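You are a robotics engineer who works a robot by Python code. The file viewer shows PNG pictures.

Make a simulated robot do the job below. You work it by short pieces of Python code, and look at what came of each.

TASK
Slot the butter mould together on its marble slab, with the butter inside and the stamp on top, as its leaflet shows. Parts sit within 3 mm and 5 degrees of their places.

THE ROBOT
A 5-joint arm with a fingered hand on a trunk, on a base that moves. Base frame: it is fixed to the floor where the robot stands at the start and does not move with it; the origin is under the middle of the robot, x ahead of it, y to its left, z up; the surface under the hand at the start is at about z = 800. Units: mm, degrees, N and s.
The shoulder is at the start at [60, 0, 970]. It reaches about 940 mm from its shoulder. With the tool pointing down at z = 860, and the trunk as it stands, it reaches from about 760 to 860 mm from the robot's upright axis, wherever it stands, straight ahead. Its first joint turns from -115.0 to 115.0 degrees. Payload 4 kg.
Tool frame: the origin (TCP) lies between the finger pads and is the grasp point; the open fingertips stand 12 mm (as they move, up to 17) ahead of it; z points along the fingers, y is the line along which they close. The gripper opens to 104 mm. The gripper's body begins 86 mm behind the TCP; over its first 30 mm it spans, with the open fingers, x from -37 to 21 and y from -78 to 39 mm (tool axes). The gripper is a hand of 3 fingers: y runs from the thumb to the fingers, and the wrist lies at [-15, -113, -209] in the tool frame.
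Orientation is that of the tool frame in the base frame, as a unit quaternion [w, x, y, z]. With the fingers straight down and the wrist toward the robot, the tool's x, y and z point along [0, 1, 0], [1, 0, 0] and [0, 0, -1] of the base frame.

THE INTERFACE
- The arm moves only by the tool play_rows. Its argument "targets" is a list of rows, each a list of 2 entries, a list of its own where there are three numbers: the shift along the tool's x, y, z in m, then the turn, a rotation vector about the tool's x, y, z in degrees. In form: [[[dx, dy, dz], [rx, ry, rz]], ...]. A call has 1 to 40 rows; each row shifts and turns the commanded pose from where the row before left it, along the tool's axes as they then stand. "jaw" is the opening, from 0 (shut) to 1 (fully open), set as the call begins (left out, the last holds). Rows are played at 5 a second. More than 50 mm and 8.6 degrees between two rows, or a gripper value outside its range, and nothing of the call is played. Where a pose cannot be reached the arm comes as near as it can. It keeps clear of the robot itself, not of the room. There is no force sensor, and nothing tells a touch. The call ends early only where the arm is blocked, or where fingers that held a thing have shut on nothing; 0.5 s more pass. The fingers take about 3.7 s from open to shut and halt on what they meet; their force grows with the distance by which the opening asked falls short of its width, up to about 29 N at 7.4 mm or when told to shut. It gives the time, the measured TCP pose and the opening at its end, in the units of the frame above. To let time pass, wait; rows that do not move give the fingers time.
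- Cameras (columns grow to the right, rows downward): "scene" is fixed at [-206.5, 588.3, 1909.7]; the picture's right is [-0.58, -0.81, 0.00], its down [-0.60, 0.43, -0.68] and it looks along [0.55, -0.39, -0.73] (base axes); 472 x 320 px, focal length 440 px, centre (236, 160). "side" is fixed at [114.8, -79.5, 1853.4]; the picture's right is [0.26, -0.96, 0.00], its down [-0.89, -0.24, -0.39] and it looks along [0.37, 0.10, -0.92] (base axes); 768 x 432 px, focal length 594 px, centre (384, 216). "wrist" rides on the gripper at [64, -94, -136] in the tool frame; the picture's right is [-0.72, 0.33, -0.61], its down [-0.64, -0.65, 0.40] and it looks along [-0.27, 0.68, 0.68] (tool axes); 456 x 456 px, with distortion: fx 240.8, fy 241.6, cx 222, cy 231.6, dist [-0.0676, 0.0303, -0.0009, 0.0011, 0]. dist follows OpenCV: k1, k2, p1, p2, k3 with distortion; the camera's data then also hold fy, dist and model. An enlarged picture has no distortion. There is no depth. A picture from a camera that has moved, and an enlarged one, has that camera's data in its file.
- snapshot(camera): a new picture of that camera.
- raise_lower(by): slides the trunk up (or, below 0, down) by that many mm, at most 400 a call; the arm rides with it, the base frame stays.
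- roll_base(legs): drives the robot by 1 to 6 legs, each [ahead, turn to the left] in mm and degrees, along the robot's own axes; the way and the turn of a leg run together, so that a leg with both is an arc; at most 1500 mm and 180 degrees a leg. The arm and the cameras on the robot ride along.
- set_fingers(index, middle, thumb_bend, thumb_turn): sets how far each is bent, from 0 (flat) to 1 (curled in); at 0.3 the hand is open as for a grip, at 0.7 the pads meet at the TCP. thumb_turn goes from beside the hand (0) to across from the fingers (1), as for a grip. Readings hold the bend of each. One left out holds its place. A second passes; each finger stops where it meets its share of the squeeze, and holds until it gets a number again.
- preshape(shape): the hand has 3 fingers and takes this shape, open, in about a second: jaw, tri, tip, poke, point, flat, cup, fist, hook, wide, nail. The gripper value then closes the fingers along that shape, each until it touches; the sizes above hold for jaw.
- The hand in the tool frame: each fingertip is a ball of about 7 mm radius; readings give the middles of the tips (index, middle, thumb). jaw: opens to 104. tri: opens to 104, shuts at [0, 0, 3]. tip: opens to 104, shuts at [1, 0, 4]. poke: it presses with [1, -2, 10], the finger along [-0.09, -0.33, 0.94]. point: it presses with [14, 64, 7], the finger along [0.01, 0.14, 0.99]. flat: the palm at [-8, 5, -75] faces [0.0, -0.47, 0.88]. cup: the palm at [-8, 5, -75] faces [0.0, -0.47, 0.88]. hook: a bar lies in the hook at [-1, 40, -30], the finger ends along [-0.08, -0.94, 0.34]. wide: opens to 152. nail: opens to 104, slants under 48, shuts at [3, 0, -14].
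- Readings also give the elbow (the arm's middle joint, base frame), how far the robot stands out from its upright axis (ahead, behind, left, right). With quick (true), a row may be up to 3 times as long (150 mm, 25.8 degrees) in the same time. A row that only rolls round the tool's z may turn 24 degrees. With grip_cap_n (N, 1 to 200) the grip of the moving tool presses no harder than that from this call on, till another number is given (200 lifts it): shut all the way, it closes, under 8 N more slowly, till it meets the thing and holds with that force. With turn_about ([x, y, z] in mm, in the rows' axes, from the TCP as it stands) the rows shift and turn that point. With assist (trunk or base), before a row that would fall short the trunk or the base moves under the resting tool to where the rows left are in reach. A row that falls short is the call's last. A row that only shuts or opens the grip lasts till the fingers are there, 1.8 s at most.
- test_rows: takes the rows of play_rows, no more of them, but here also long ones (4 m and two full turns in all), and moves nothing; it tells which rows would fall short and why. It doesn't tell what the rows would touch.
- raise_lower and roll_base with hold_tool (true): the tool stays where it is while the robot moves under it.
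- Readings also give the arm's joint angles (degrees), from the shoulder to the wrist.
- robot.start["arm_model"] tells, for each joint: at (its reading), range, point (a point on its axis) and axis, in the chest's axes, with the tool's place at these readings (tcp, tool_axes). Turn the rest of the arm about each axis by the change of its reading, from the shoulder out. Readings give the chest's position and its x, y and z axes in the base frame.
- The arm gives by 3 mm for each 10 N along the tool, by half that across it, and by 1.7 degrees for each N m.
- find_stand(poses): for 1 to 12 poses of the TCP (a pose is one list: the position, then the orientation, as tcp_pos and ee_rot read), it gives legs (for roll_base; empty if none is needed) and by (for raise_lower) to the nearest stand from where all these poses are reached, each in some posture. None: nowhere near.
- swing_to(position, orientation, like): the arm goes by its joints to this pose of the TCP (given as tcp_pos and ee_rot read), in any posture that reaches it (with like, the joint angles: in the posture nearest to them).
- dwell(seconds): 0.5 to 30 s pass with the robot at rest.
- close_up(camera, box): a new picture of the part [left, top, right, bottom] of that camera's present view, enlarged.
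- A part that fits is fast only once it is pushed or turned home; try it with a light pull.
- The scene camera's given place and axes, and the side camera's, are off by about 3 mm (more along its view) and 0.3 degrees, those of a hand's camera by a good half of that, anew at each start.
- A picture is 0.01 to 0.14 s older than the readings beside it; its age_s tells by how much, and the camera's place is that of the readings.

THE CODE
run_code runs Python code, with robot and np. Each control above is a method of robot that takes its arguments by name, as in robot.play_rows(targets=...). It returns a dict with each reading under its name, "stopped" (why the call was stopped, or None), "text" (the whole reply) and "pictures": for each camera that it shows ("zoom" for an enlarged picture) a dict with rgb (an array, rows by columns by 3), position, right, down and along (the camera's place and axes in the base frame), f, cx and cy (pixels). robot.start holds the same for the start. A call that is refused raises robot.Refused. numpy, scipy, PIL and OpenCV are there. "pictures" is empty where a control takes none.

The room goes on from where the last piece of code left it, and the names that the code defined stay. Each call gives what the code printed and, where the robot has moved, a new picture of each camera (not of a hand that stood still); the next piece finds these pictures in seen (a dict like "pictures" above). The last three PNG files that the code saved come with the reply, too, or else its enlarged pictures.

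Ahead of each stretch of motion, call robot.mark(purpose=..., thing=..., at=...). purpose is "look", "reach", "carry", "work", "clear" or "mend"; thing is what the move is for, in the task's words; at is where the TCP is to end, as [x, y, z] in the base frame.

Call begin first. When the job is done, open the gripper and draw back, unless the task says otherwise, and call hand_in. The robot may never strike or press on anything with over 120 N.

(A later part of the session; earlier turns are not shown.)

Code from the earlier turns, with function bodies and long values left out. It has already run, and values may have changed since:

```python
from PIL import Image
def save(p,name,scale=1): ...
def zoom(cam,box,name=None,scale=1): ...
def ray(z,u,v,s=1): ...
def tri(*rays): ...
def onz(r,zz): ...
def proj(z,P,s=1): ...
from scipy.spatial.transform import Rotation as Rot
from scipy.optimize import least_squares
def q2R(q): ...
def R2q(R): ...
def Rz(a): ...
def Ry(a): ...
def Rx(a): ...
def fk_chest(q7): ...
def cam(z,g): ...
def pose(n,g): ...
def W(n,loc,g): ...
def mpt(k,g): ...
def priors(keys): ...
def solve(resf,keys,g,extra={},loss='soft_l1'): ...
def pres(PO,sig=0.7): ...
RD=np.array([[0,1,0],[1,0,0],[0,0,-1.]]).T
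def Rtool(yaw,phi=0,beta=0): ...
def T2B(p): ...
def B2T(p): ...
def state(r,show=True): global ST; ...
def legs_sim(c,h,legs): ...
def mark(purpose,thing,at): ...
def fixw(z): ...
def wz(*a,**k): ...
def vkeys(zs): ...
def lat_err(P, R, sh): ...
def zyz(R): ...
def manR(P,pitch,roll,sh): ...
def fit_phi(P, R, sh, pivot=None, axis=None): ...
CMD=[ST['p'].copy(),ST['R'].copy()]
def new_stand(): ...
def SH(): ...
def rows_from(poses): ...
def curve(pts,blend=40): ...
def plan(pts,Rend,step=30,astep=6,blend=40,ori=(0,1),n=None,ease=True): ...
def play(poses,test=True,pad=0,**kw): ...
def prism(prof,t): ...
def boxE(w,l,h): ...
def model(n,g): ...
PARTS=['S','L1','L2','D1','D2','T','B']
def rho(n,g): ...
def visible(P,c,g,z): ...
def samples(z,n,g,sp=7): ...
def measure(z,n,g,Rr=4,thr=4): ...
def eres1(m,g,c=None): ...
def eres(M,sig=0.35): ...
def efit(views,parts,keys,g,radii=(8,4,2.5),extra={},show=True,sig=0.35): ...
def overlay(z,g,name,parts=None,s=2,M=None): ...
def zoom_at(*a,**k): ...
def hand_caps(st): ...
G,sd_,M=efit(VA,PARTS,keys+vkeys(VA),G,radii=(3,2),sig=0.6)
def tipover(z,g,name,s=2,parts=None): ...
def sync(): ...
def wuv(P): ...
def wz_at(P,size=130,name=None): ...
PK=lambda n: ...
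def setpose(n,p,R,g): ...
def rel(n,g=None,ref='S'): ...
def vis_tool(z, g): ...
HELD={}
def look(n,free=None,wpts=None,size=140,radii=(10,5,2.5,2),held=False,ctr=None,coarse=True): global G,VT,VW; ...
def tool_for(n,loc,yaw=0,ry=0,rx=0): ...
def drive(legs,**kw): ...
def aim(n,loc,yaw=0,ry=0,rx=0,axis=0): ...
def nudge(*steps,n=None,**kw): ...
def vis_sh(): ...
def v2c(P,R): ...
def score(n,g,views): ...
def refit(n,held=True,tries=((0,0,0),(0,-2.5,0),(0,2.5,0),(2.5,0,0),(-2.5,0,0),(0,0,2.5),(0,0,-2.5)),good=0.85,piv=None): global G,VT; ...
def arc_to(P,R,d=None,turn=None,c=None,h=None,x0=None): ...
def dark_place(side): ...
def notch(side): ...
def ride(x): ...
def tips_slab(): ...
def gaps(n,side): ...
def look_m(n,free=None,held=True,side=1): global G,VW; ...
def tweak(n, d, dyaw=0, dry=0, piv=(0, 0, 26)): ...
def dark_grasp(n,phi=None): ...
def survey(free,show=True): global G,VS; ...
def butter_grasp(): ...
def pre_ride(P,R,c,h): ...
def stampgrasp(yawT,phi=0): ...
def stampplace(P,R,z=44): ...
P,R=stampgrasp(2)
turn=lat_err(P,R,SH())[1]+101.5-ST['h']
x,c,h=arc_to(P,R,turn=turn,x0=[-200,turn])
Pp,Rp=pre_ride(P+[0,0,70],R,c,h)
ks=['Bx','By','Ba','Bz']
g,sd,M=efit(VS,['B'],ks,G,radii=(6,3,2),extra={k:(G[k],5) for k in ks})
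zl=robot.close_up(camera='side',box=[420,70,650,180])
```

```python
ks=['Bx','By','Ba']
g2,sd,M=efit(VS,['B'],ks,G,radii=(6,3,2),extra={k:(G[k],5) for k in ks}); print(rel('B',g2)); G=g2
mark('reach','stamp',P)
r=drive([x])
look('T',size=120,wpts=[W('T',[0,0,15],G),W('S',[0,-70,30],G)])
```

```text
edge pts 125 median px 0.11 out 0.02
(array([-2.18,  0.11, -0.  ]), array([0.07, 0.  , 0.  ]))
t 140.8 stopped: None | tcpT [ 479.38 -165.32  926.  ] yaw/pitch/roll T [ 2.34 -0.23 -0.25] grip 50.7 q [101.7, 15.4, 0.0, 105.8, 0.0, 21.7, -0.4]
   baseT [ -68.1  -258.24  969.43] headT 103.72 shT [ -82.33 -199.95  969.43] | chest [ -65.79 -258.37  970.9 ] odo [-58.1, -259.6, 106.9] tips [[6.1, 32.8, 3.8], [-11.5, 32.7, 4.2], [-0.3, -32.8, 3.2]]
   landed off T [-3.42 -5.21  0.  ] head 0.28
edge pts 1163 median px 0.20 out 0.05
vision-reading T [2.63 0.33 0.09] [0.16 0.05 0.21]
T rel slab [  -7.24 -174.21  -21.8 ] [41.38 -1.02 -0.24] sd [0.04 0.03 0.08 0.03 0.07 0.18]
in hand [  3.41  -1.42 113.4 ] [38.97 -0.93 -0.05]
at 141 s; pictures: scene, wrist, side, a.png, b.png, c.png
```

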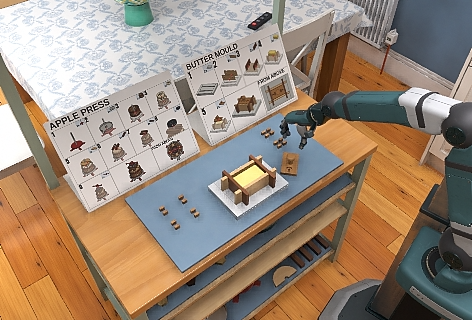

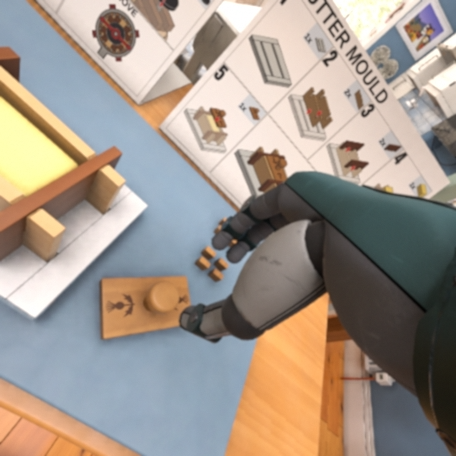

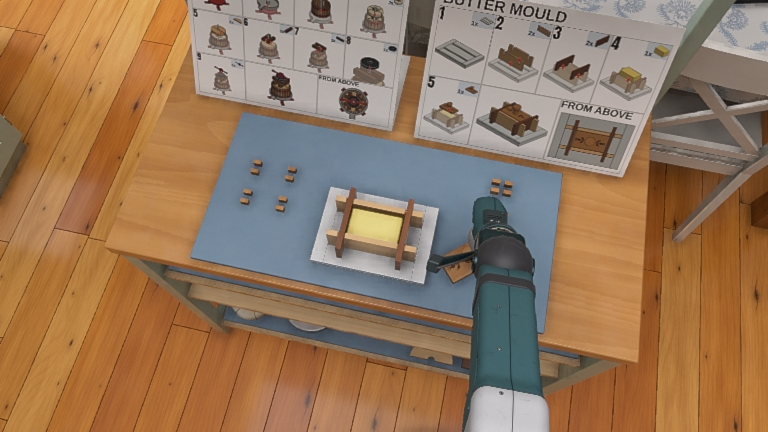

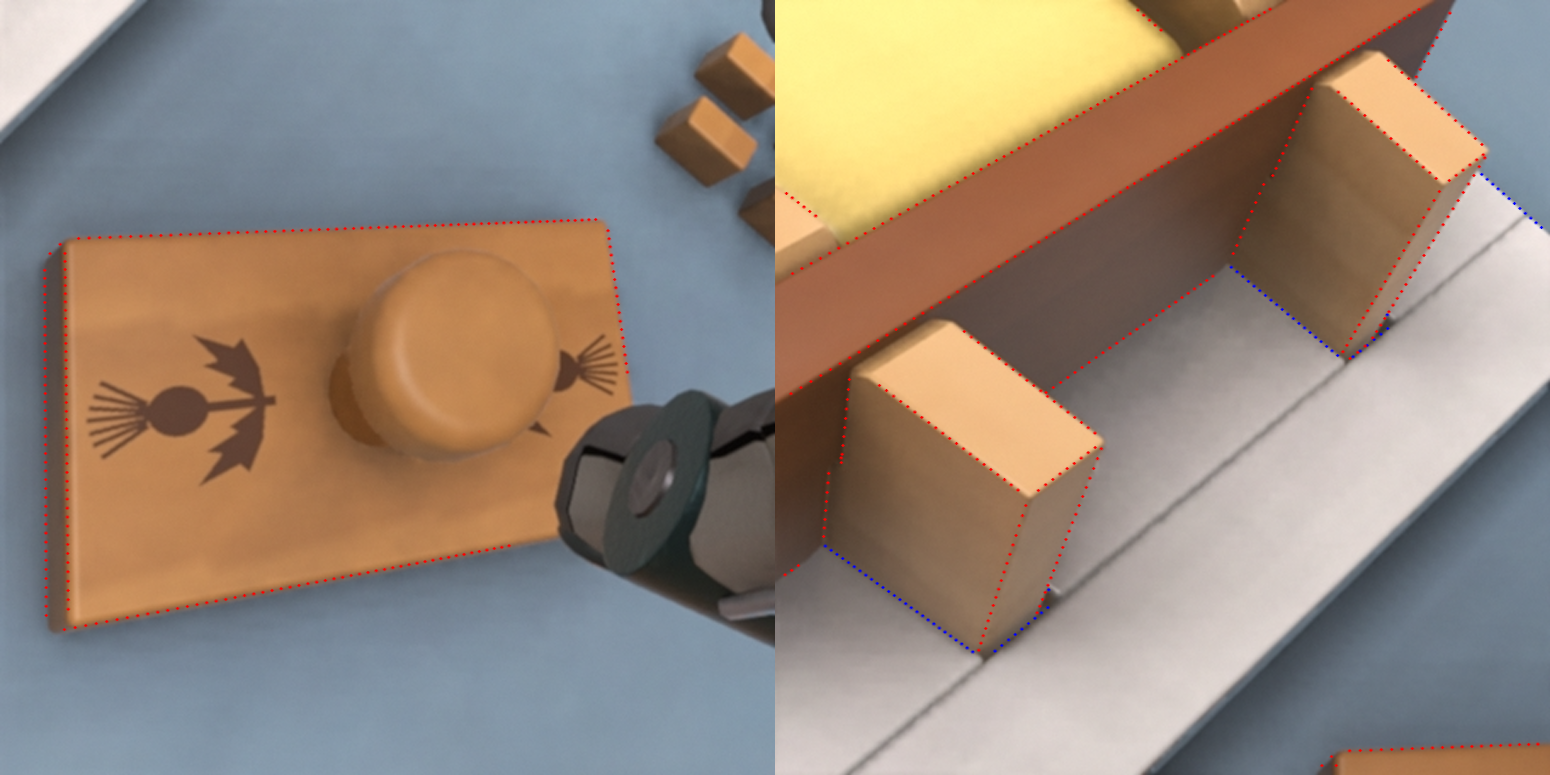

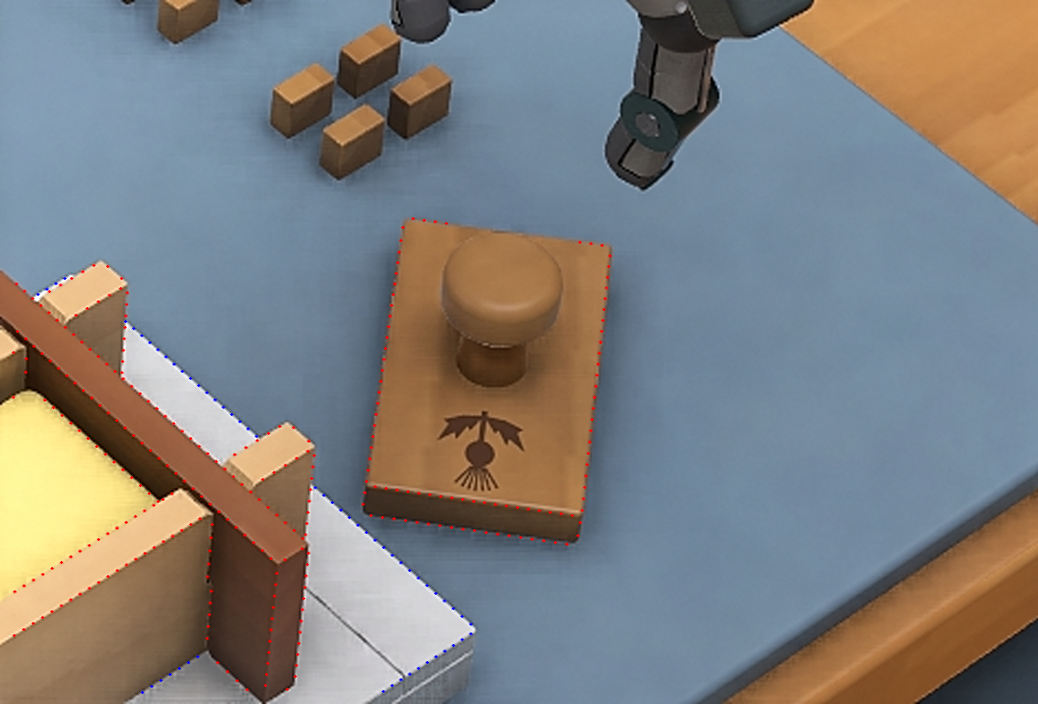

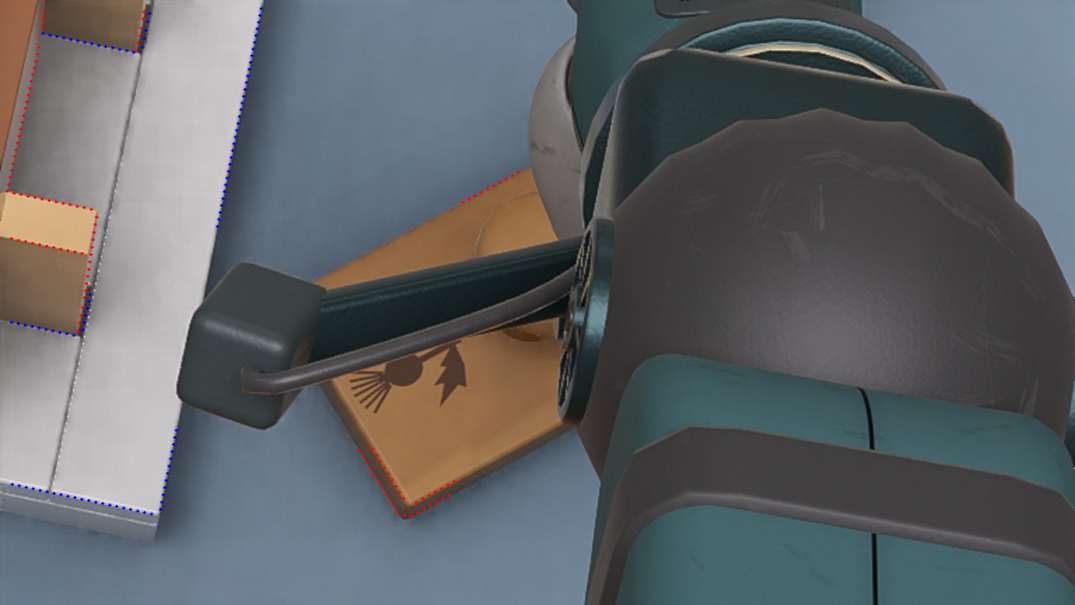

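```python
G.update(Tz=0,Trx=0,Try=0)
ks=['Tx','Ty','Ta']; G,sd,M=efit(VW,['T'],ks,G,radii=(3,2),extra={k:(G[k],5) for k in ks}); print(rel('T'))
k=W('T',[0,0,G['KH']-7.3],G); sh=vis_sh(); Pg=k.copy()
for _ in range(3):
    Rg=manR(Pg,zyz(Rtool(0))[1],0,sh); Pg=k-Rg@np.array([-1.8,-1.5,3.8])
print(B2T(Pg),Rg[:,2])
Pc,Rc=v2c(Pg,Rg); Pc=Pc+[0,0,1.5]   # the arm ends lower after a descent than after a rise
mark('reach','stamp',Pg)
r=play(plan([Pc+[0,0,25],Pc],Rc,step=22,blend=15))
look('T',free=[],size=120,wpts=[W('T',[0,0,15],G),W('S',[0,-70,30],G)])
print('knob in hand',VT[1].T@(k-VT[0]))
```

```text
edge pts 333 median px 0.24 out 0.10
(array([  -7.46, -174.19,  -21.42]), array([41.34,  0.  ,  0.  ]))
[ 482.01 -159.93  853.38] [ 0.  0. -1.]
t 142.1 stopped: None | tcpT [ 480.47 -159.67  855.2 ] yaw/pitch/roll T [ 2.91  0.01 -0.16] grip 50.7 q [101.1, 21.5, 0.0, 109.9, 0.0, 11.6, -0.3]
   baseT [ -67.22 -259.04  968.76] headT 103.77 shT [ -81.5  -200.76  968.76] | chest [ -65.78 -258.17  970.9 ] odo [-58.1, -259.6, 106.9] tips [[6.1, 32.8, 3.8], [-11.5, 32.7, 4.2], [-0.3, -32.8, 3.2]]
   rows 5 meas-cmd T [1.09 0.6  0.42] [-0.01  0.05  0.19]
edge pts 921 median px 0.21 out 0.07
vision-reading T [ 1.36  0.88 -0.33] [ 0.23 -0.06  0.01]
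in hand [-3.   -1.42 41.8 ] [38.55  0.09 -0.02]
knob in hand [-2.96 -1.38  5.29]
at 142 s; pictures: scene, wrist, side, a.png, b.png, c.png
```

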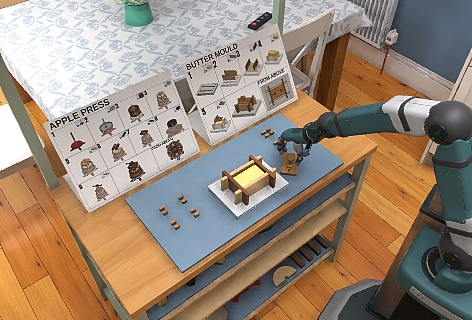

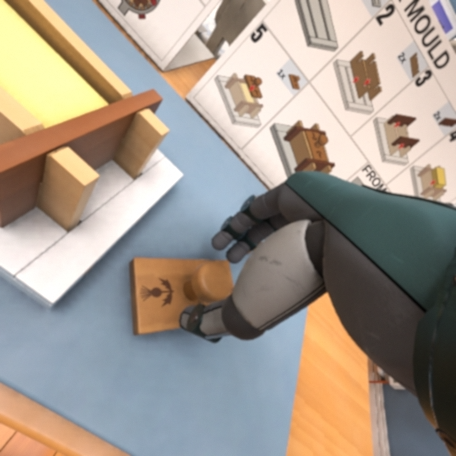

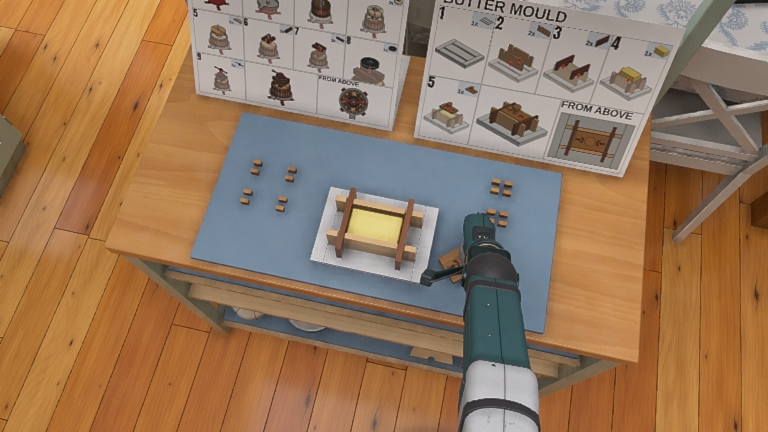

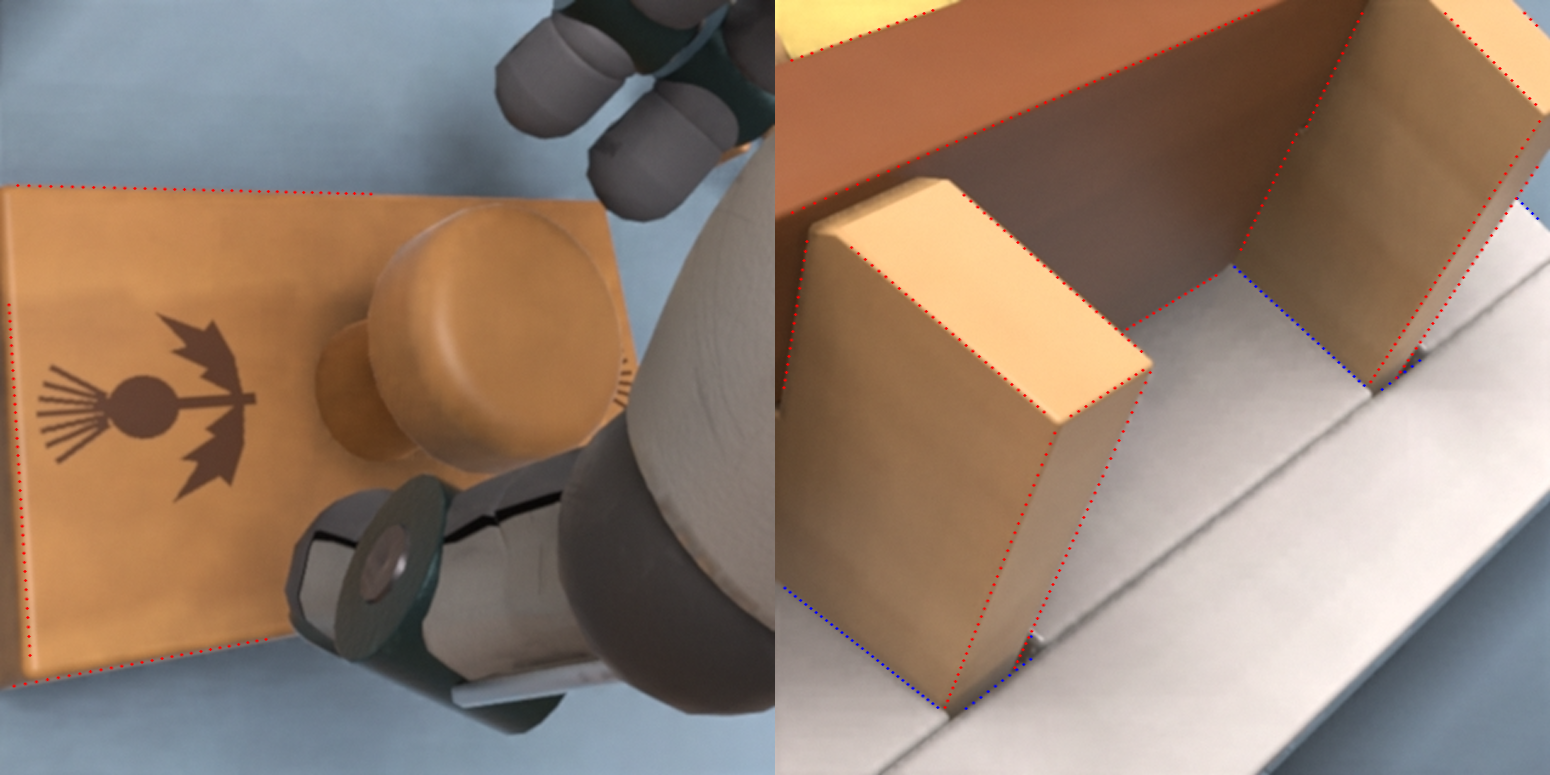

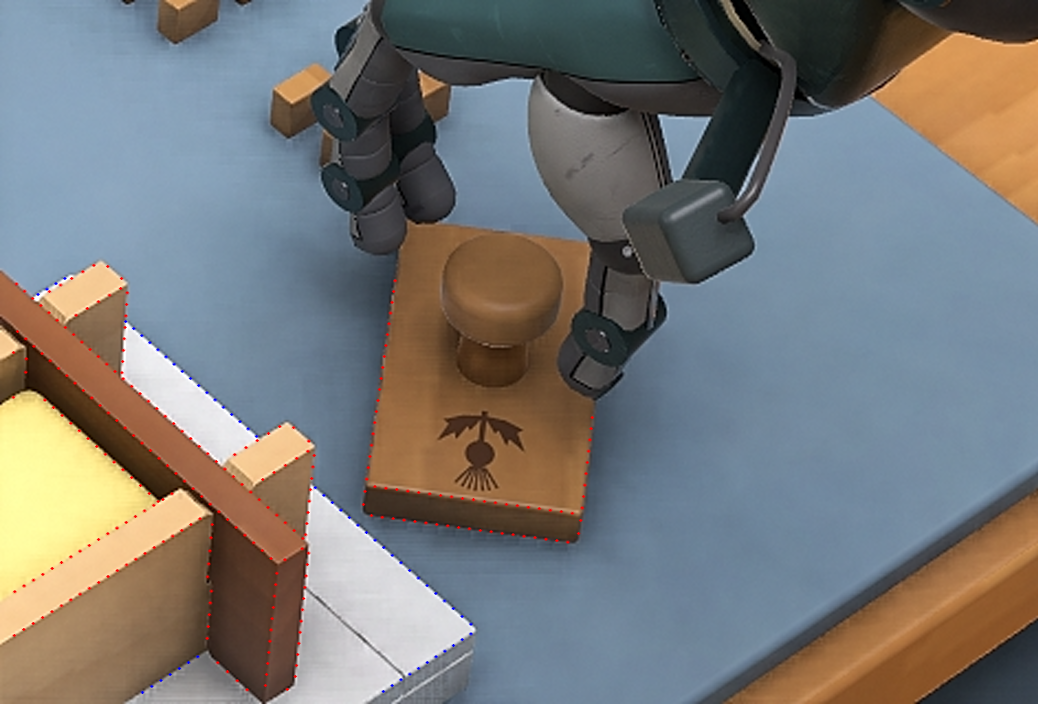

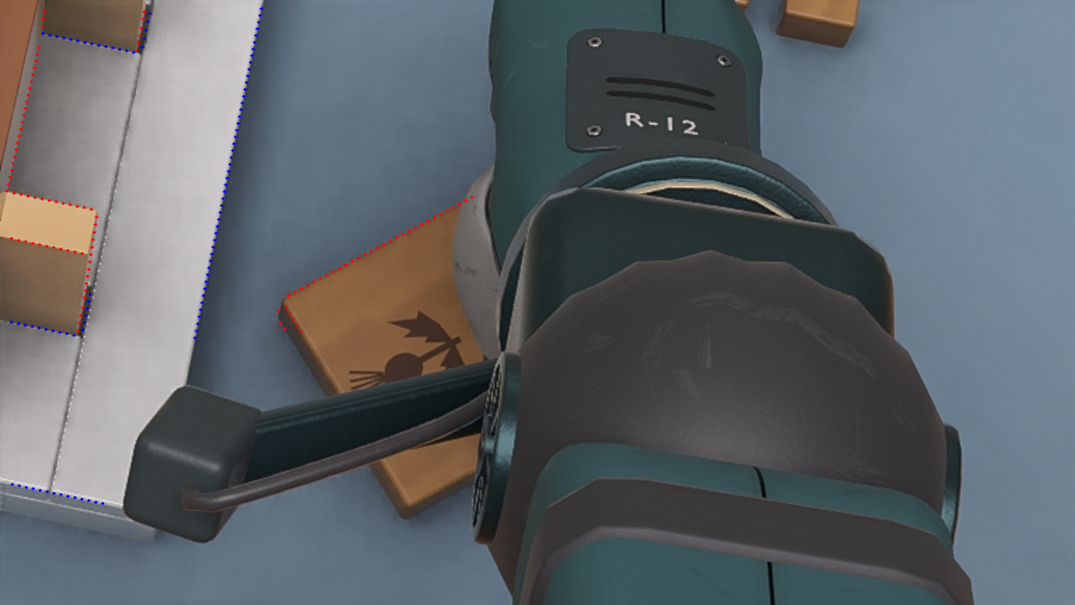

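```python
V=[wz_at(W('T',[0,25,10],G),110),wz_at(W('T',[0,-10,10],G),110),wz_at(W('S',[0,-70,30],G),140),zoom_at('scene',W('T',[0,0,10],G)),zoom_at('side',W('T',[0,0,10],G))]
vk=vkeys(V); ks=['Tx','Ty','Ta','TL','TW','TH','rhoT']
ex={k:(0,1.5 if int(k[-1])<3 else .15) for k in vk}; ex.update({k:(G[k],2) for k in ks})
g,sd,M=efit(V,PARTS,vk+ks,G,radii=(6,3,2),extra=ex); print({k:round(float(g[k]),2) for k in ks},{k:round(float(sd[k]),2) for k in ks})
ks2=PK('T'); g3,sd3,M=efit(V,['T'],ks2,g,radii=(4,2),extra={k:(g[k],5) for k in ks2}); print(rel('T',g3))
Gfit=g
mark('reach','stamp',VT[0]-[0,0,2])
r=play([(CMD[0]+T2B([0,-0.3,-2.0]),CMD[1])],test=False,pad=4,jaw=0,grip_cap_n=12)
print(r['text'])
```

```text
edge pts 929 median px 0.16 out 0.05
{'Tx': 487.98, 'Ty': -136.83, 'Ta': 44.43, 'TL': 93.03, 'TW': 53.17, 'TH': 12.42, 'rhoT': 1.11} {'Tx': 0.06, 'Ty': 0.06, 'Ta': 0.03, 'TL': 0.2, 'TW': 0.05, 'TH': 0.09, 'rhoT': 0.24}
edge pts 253 median px 0.11 out 0.06
(array([  -7.71, -173.98,  -21.5 ]), array([41.36,  0.09,  0.04]))
t 144.2 stopped: None | tcpT [ 482.01 -156.94  853.8 ] yaw/pitch/roll T [ 2.91  0.09 -0.08] grip 21.7 q [101.0, 21.8, 0.0, 109.9, 0.0, 11.3, -0.2]
   baseT [ -66.15 -257.19  969.7 ] headT 103.75 shT [ -80.41 -198.91  969.7 ] | chest [ -65.78 -258.17  970.9 ] odo [-58.1, -259.6, 106.9] tips [[7.0, 17.2, 4.4], [-10.9, 18.1, 4.7], [1.1, -18.8, 3.3]]
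   rows 5 meas-cmd T [2.63 3.62 1.02] [0.08 0.13 0.19]
clock: 144.2
tcp_pos: [489.4, -132.1, 853.8]
ee_rot: [0.0, 0.67, 0.742, -0.001]
grip_width: 21.7
shape: jaw
bend: [0.63, 0.62, 0.61, 1.0]
fingertips: [[7.0, 17.2, 4.4], [-10.9, 18.1, 4.7], [1.1, -18.8, 3.3]]
joint angles: [101.0, 21.8, 0.0, 109.9, 0.0, 11.3, -0.2]
elbow: [90.4, -187.6, 1271.9]
joints allow a turn about the tool's z of: [0.0, 0.0]
trunk travel left (down, up): [-483.0, 507.0]
robot x, y, heading: [-58.1, -259.6, 106.9]
stands out: [286.0, 286.0, 326.0, 611.0]
chest position: [-52.5, -261.2, 970.9]
chest axes: [[-0.2871, 0.9579, 0.0], [-0.9579, -0.2871, 0.0001], [0.0001, 0.0, 1.0]]
at 144 s; pictures: scene, wrist, side, 606_zoom.png, 607_zoom.png, 608_zoom.png
```

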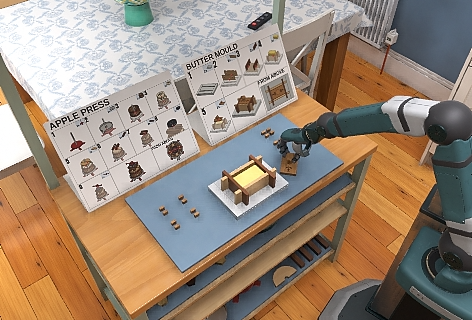

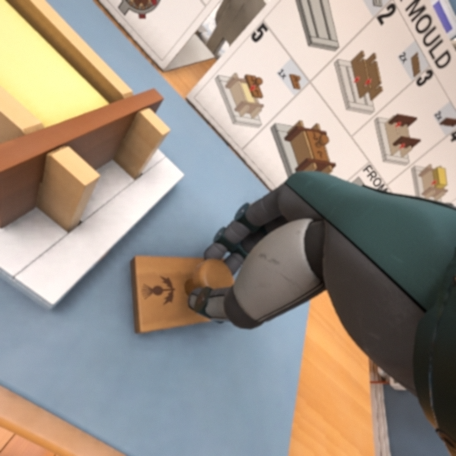

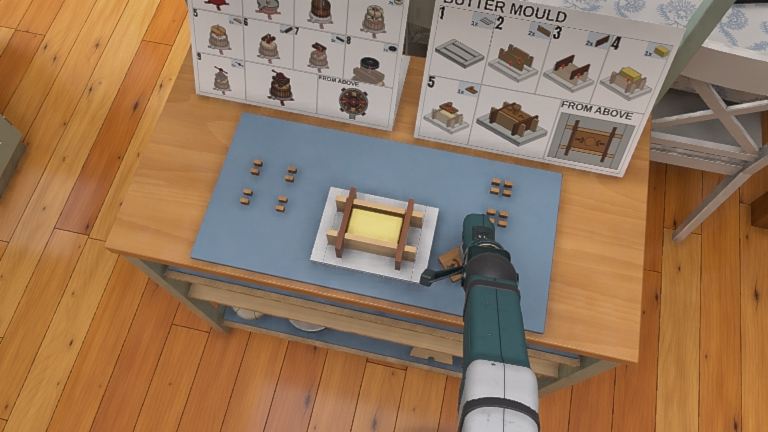

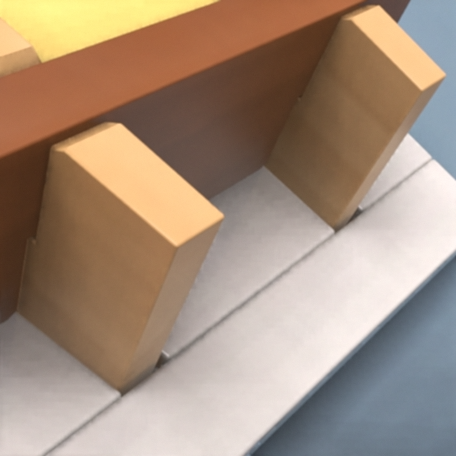

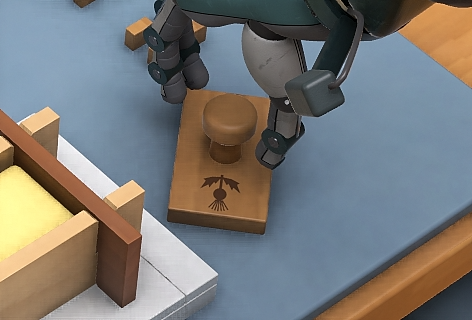

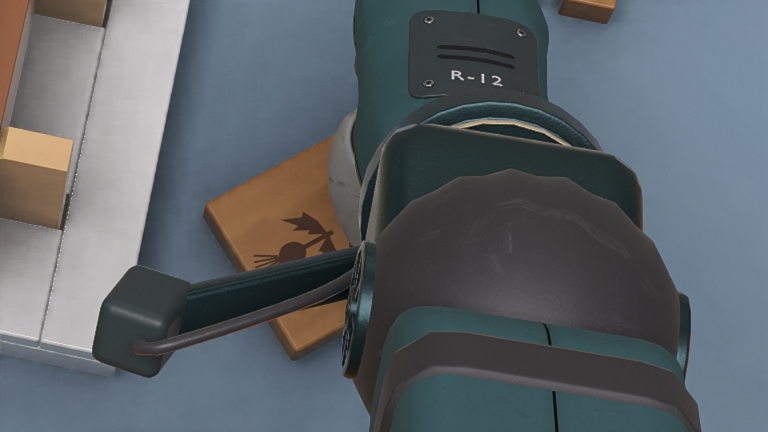

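```python
G=Gfit; G.update(TL=93.4,TW=53.3,TH=12.15,rhoT=1.1)
def lookT(held=True,mould=None,**kw):
    if held and 'T' in HELD: setpose('T',ST['p']+ST['R']@HELD['T'][0],ST['R']@HELD['T'][1],G)
    look('T',held=held,size=125,wpts=[W('T',[0,25,10],G),W('T',[0,-15,10],G)]+(mould or []),**kw)
HELD.pop('T',None)
lookT(mould=[W('S',[0,-70,30],G)])
P2,R2,_,_=tool_for('T',[-0.55,0,52+24]); az=lat_err(P2,R2,SH())[1]
x2,c2,h2=arc_to(P2,R2,turn=az+101-ST['h'],x0=[600,-35])
Pp,Rp=pre_ride(P2,R2,c2,h2); print(B2T(Pp),zyz(Rp),zyz(CMD[1]))
```

```text
edge pts 1032 median px 0.21 out 0.06
vision-reading T [ 0.77 -1.37  0.08] [-0.03 -0.22  0.16]
T rel slab [  -5.32 -173.57  -20.38] [41.46  0.26 -2.65] sd [0.04 0.03 0.09 0.04 0.11 0.15]
in hand [-2.78 -0.27 39.78] [38.53  0.29 -2.48]
leg [550.15 -38.22] baseT [-16.68 279.48] headT 65.5 j1 101.0 d 468 clearance 95 umin -91 e -0.0
[ 495.08 -154.99  950.33] [  5.68 144.27   3.63] [  5.44 142.96  -0.26]
at 144 s; pictures: a.png, b.png, c.png
```

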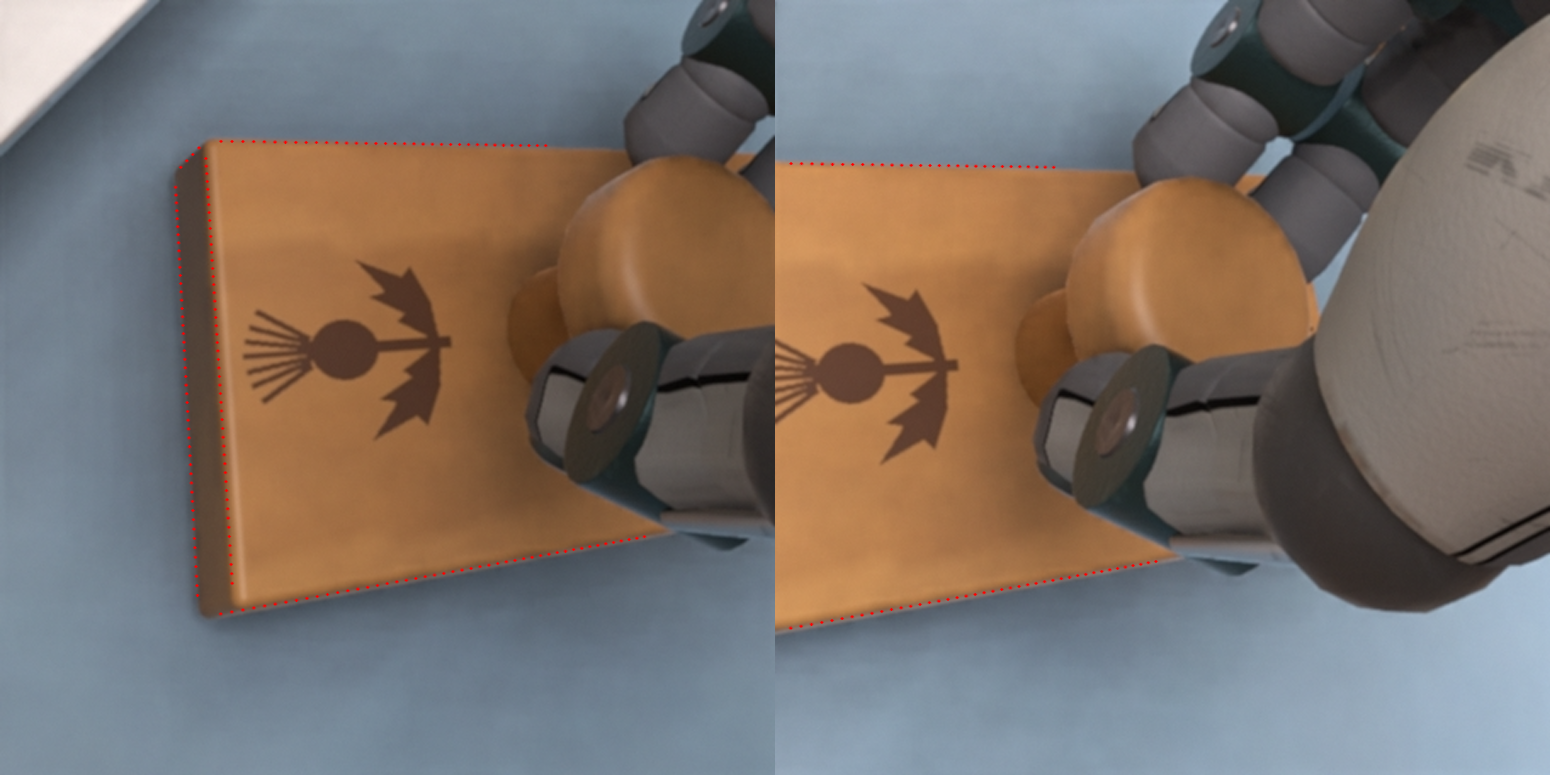

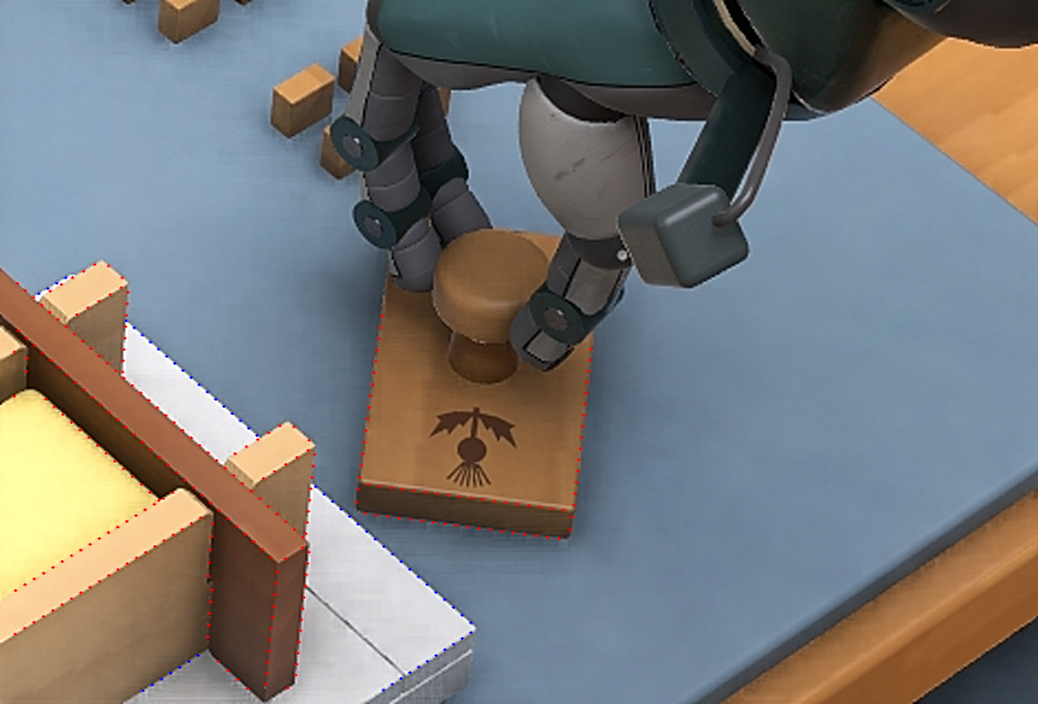

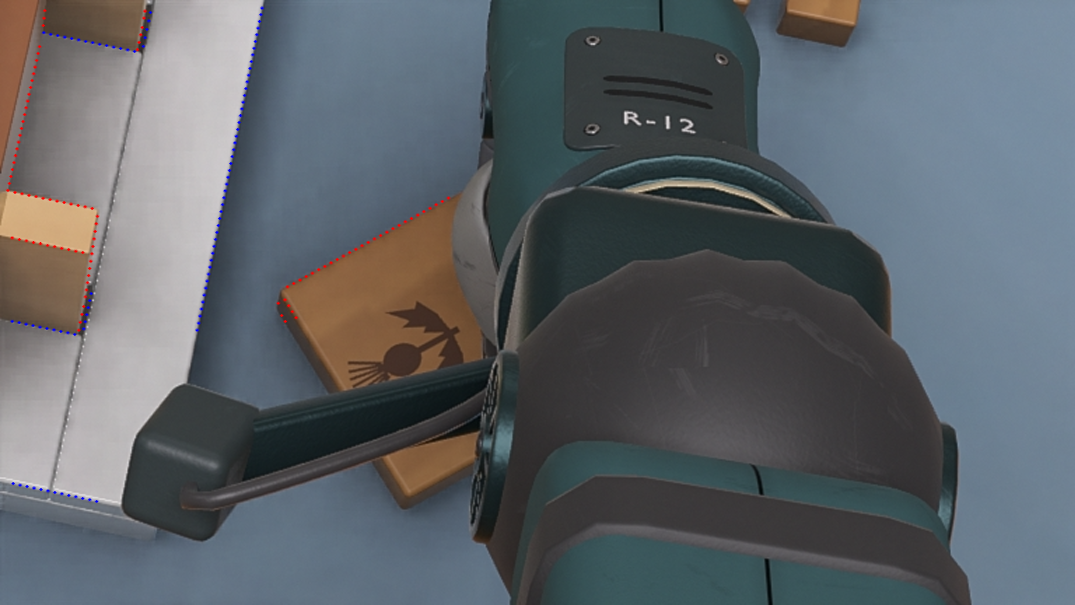

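```python
mark('carry','stamp',tool_for('T',[-0.55,0,44])[0])
Pc,Rc=Pp,manR(Pp,*zyz(Rp)[1:],SH())
r=play(plan([CMD[0]+[0,0,25],Pc],Rc,step=25,blend=15,ori=(0.15,1)))
lookT(mould=[W('S',[0,-70,30],G)])
```

```text
t 145.9 stopped: None | tcpT [ 496.29 -153.67  951.  ] yaw/pitch/roll T [0.09 1.24 2.14] grip 21.7 q [100.8, 16.8, 0.0, 99.3, 0.0, 28.1, 3.5]
   baseT [ -66.52 -258.28  970.22] headT 103.69 shT [ -80.71 -199.99  970.22] | chest [ -65.78 -258.17  970.9 ] odo [-58.1, -259.6, 106.9] tips [[7.0, 17.2, 4.4], [-10.9, 18.1, 4.7], [1.1, -18.8, 3.3]]
   rows 6 meas-cmd T [1.22 1.32 0.67] [ 0.02 -0.08  0.25]
edge pts 991 median px 0.18 out 0.08
vision-reading T [ 0.89  0.45 -1.35] [ 0.17 -0.2   0.16]
T rel slab [   7.65 -165.9    74.68] [38.85 -0.8   3.38] sd [0.03 0.03 0.07 0.03 0.07 0.1 ]
in hand [-1.88 -0.75 40.46] [38.77 -0.16  0.93]
at 146 s; pictures: scene, wrist, side, a.png, b.png, c.png
```

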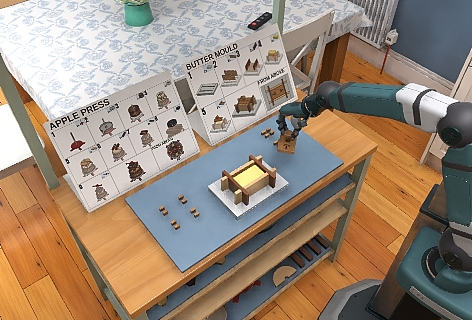

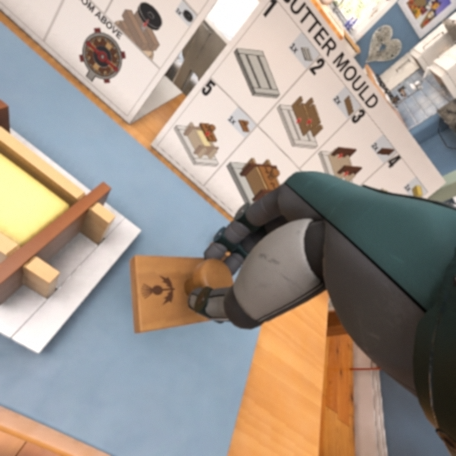

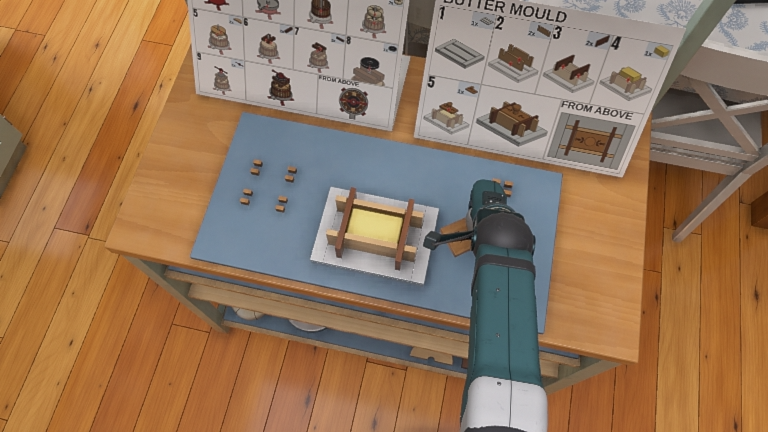

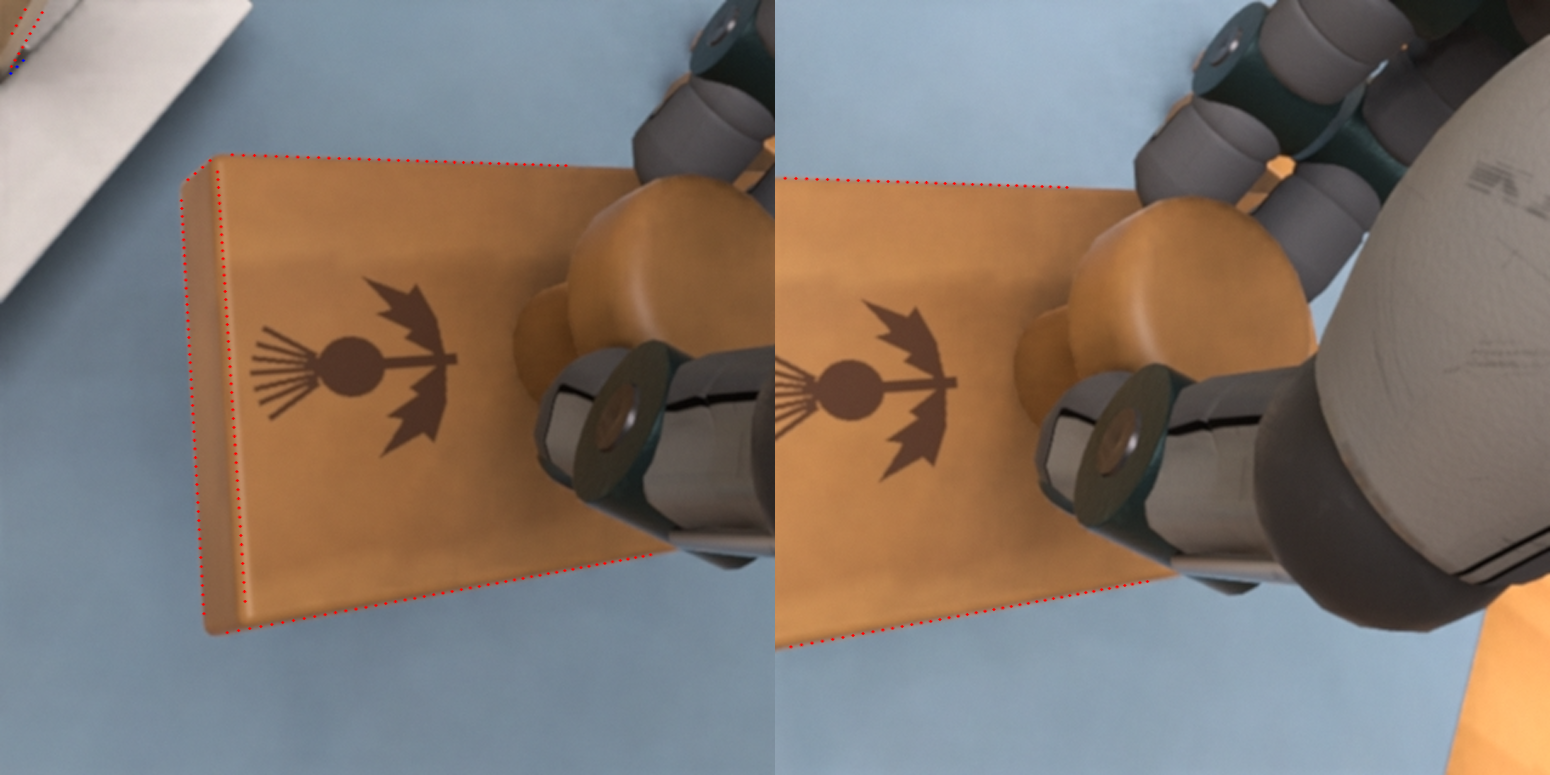

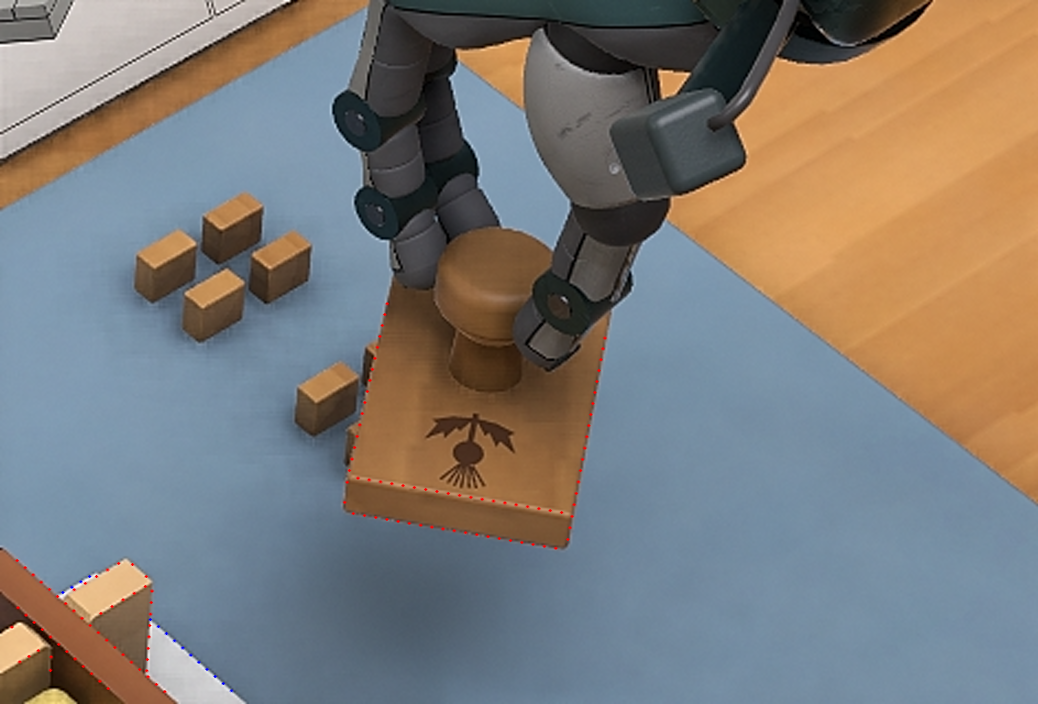

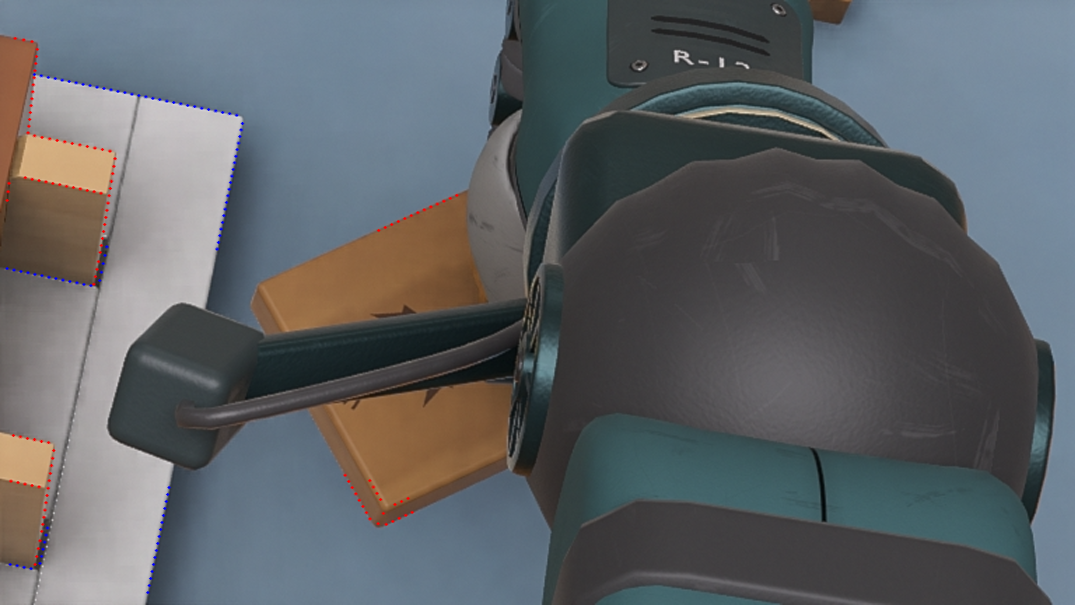

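```python
import cv2
from scipy import ndimage as ndi
def toolcam(z,g):
    c=cam(z,g); p,R=vis_tool(z,g); d=dict(c); d['position']=R.T@(c['position']-p)
    for k in('right','down','along'): d[k]=R.T@c[k]
    return d
z0=V[0]; c0=toolcam(z0,g); p_,R_=vis_tool(z0,g)
gflat=dict(g); gflat.update(Tx=487.98,Ty=-136.83,Ta=44.43,Tz=0,Trx=0,Try=0)
pt,Rt=pose('T',gflat); H0=(R_.T@(pt-p_),R_.T@Rt); print(H0[0])
def gray(z): return ndi.gaussian_filter(np.log(z['rgb'][...,0].astype(float)+20),1.0)
# sample patches on the stamp (local coordinates)
def patch(cx,cy,cz,wx,wy):
    a,b=np.meshgrid(np.arange(-wx,wx,.3),np.arange(-wy,wy,.3)); return np.c_[cx+a.ravel(),cy+b.ravel(),np.full(a.size,cz)]
def ring(r0,r1,a0,a1,zz):
    r,a=np.meshgrid(np.arange(r0,r1,.3),np.radians(np.arange(a0,a1,1.))); return np.c_[(r*np.cos(a)).ravel(),(r*np.sin(a)).ravel(),np.full(r.size,zz)]
PT=[patch(0,37,12,6,7),patch(0,23,12,13,6),patch(26.5,18,11.7,2,27),patch(-26.3,25,11,2,20),patch(0,46.3,11.7,24,2),ring(7,12,55,130,12),ring(13,18,-20,110,32),ring(8,14,70,140,43),ring(11,16,-85,-35,42)]
def photo(z1,g1,H):
    c1=toolcam(z1,g1); I0,I1=gray(z0),gray(z1)
    S=lambda I,c,p,R,Q: ndi.map_coordinates(I,proj(c,p+Q@R.T)[:,::-1].T,order=1,mode='nearest')
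    ref=[S(I0,c0,*H0,Q) for Q in PT]
    def mk(x): return H[0]+x[:3],H[1]@Rot.from_rotvec(np.radians(x[3:])).as_matrix()
    def res(x):
        out=[]
        for Q,a in zip(PT,ref):
            b=S(I1,c1,*mk(x),Q); A=np.c_[a,np.ones(len(a)),Q[:,0],Q[:,1]]; e=b-A@np.linalg.lstsq(A,b,rcond=None)[0]; out.append(e/max(b.std(),0.02)/np.sqrt(len(a))*30)
        return np.concatenate(out)
    s=least_squares(res,np.full(6,1e-3),x_scale=1,diff_step=None,jac=lambda x:np.array([(res(x+d*.05)-res(x-d*.05))/.1 for d in np.eye(6)]).T)
    h=mk(s.x); print('photo',h[0],Rot.from_matrix(RD@h[1]).as_euler('ZYX',degrees=True),'knob',h[0]+h[1]@[0,0,37],'cost %.1f'%s.cost)
    return h,c1
Hs=(np.array([-2.5,-0.4,40.1]),H0[1])
h,c1=photo(VW[0],G,Hs); h,c1=photo(VW[0],G,HELD['T'])
ims=[]
for z,c,H in((z0,c0,H0),(VW[0],c1,h)):
    im=cv2.resize(z['rgb'],None,fx=1.7,fy=1.7).copy()
    for Q in PT:
        for u,v in proj(c,H[0]+Q[::23]@H[1].T)*1.7: cv2.circle(im,(int(u),int(v)),0,(0,255,0),-1)
    ims.append(im)
Image.fromarray(np.hstack(ims)).save('a.png')
```

```text
[-2.62 -1.87 42.04]
photo [-1.82 -0.36 41.56] [38.73 -1.05  1.1 ] knob [-2.8  -0.44  4.57] cost 418.9
photo [-1.82 -0.36 41.56] [38.73 -1.05  1.1 ] knob [-2.8  -0.44  4.57] cost 418.9
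at 146 s; pictures: a.png
```

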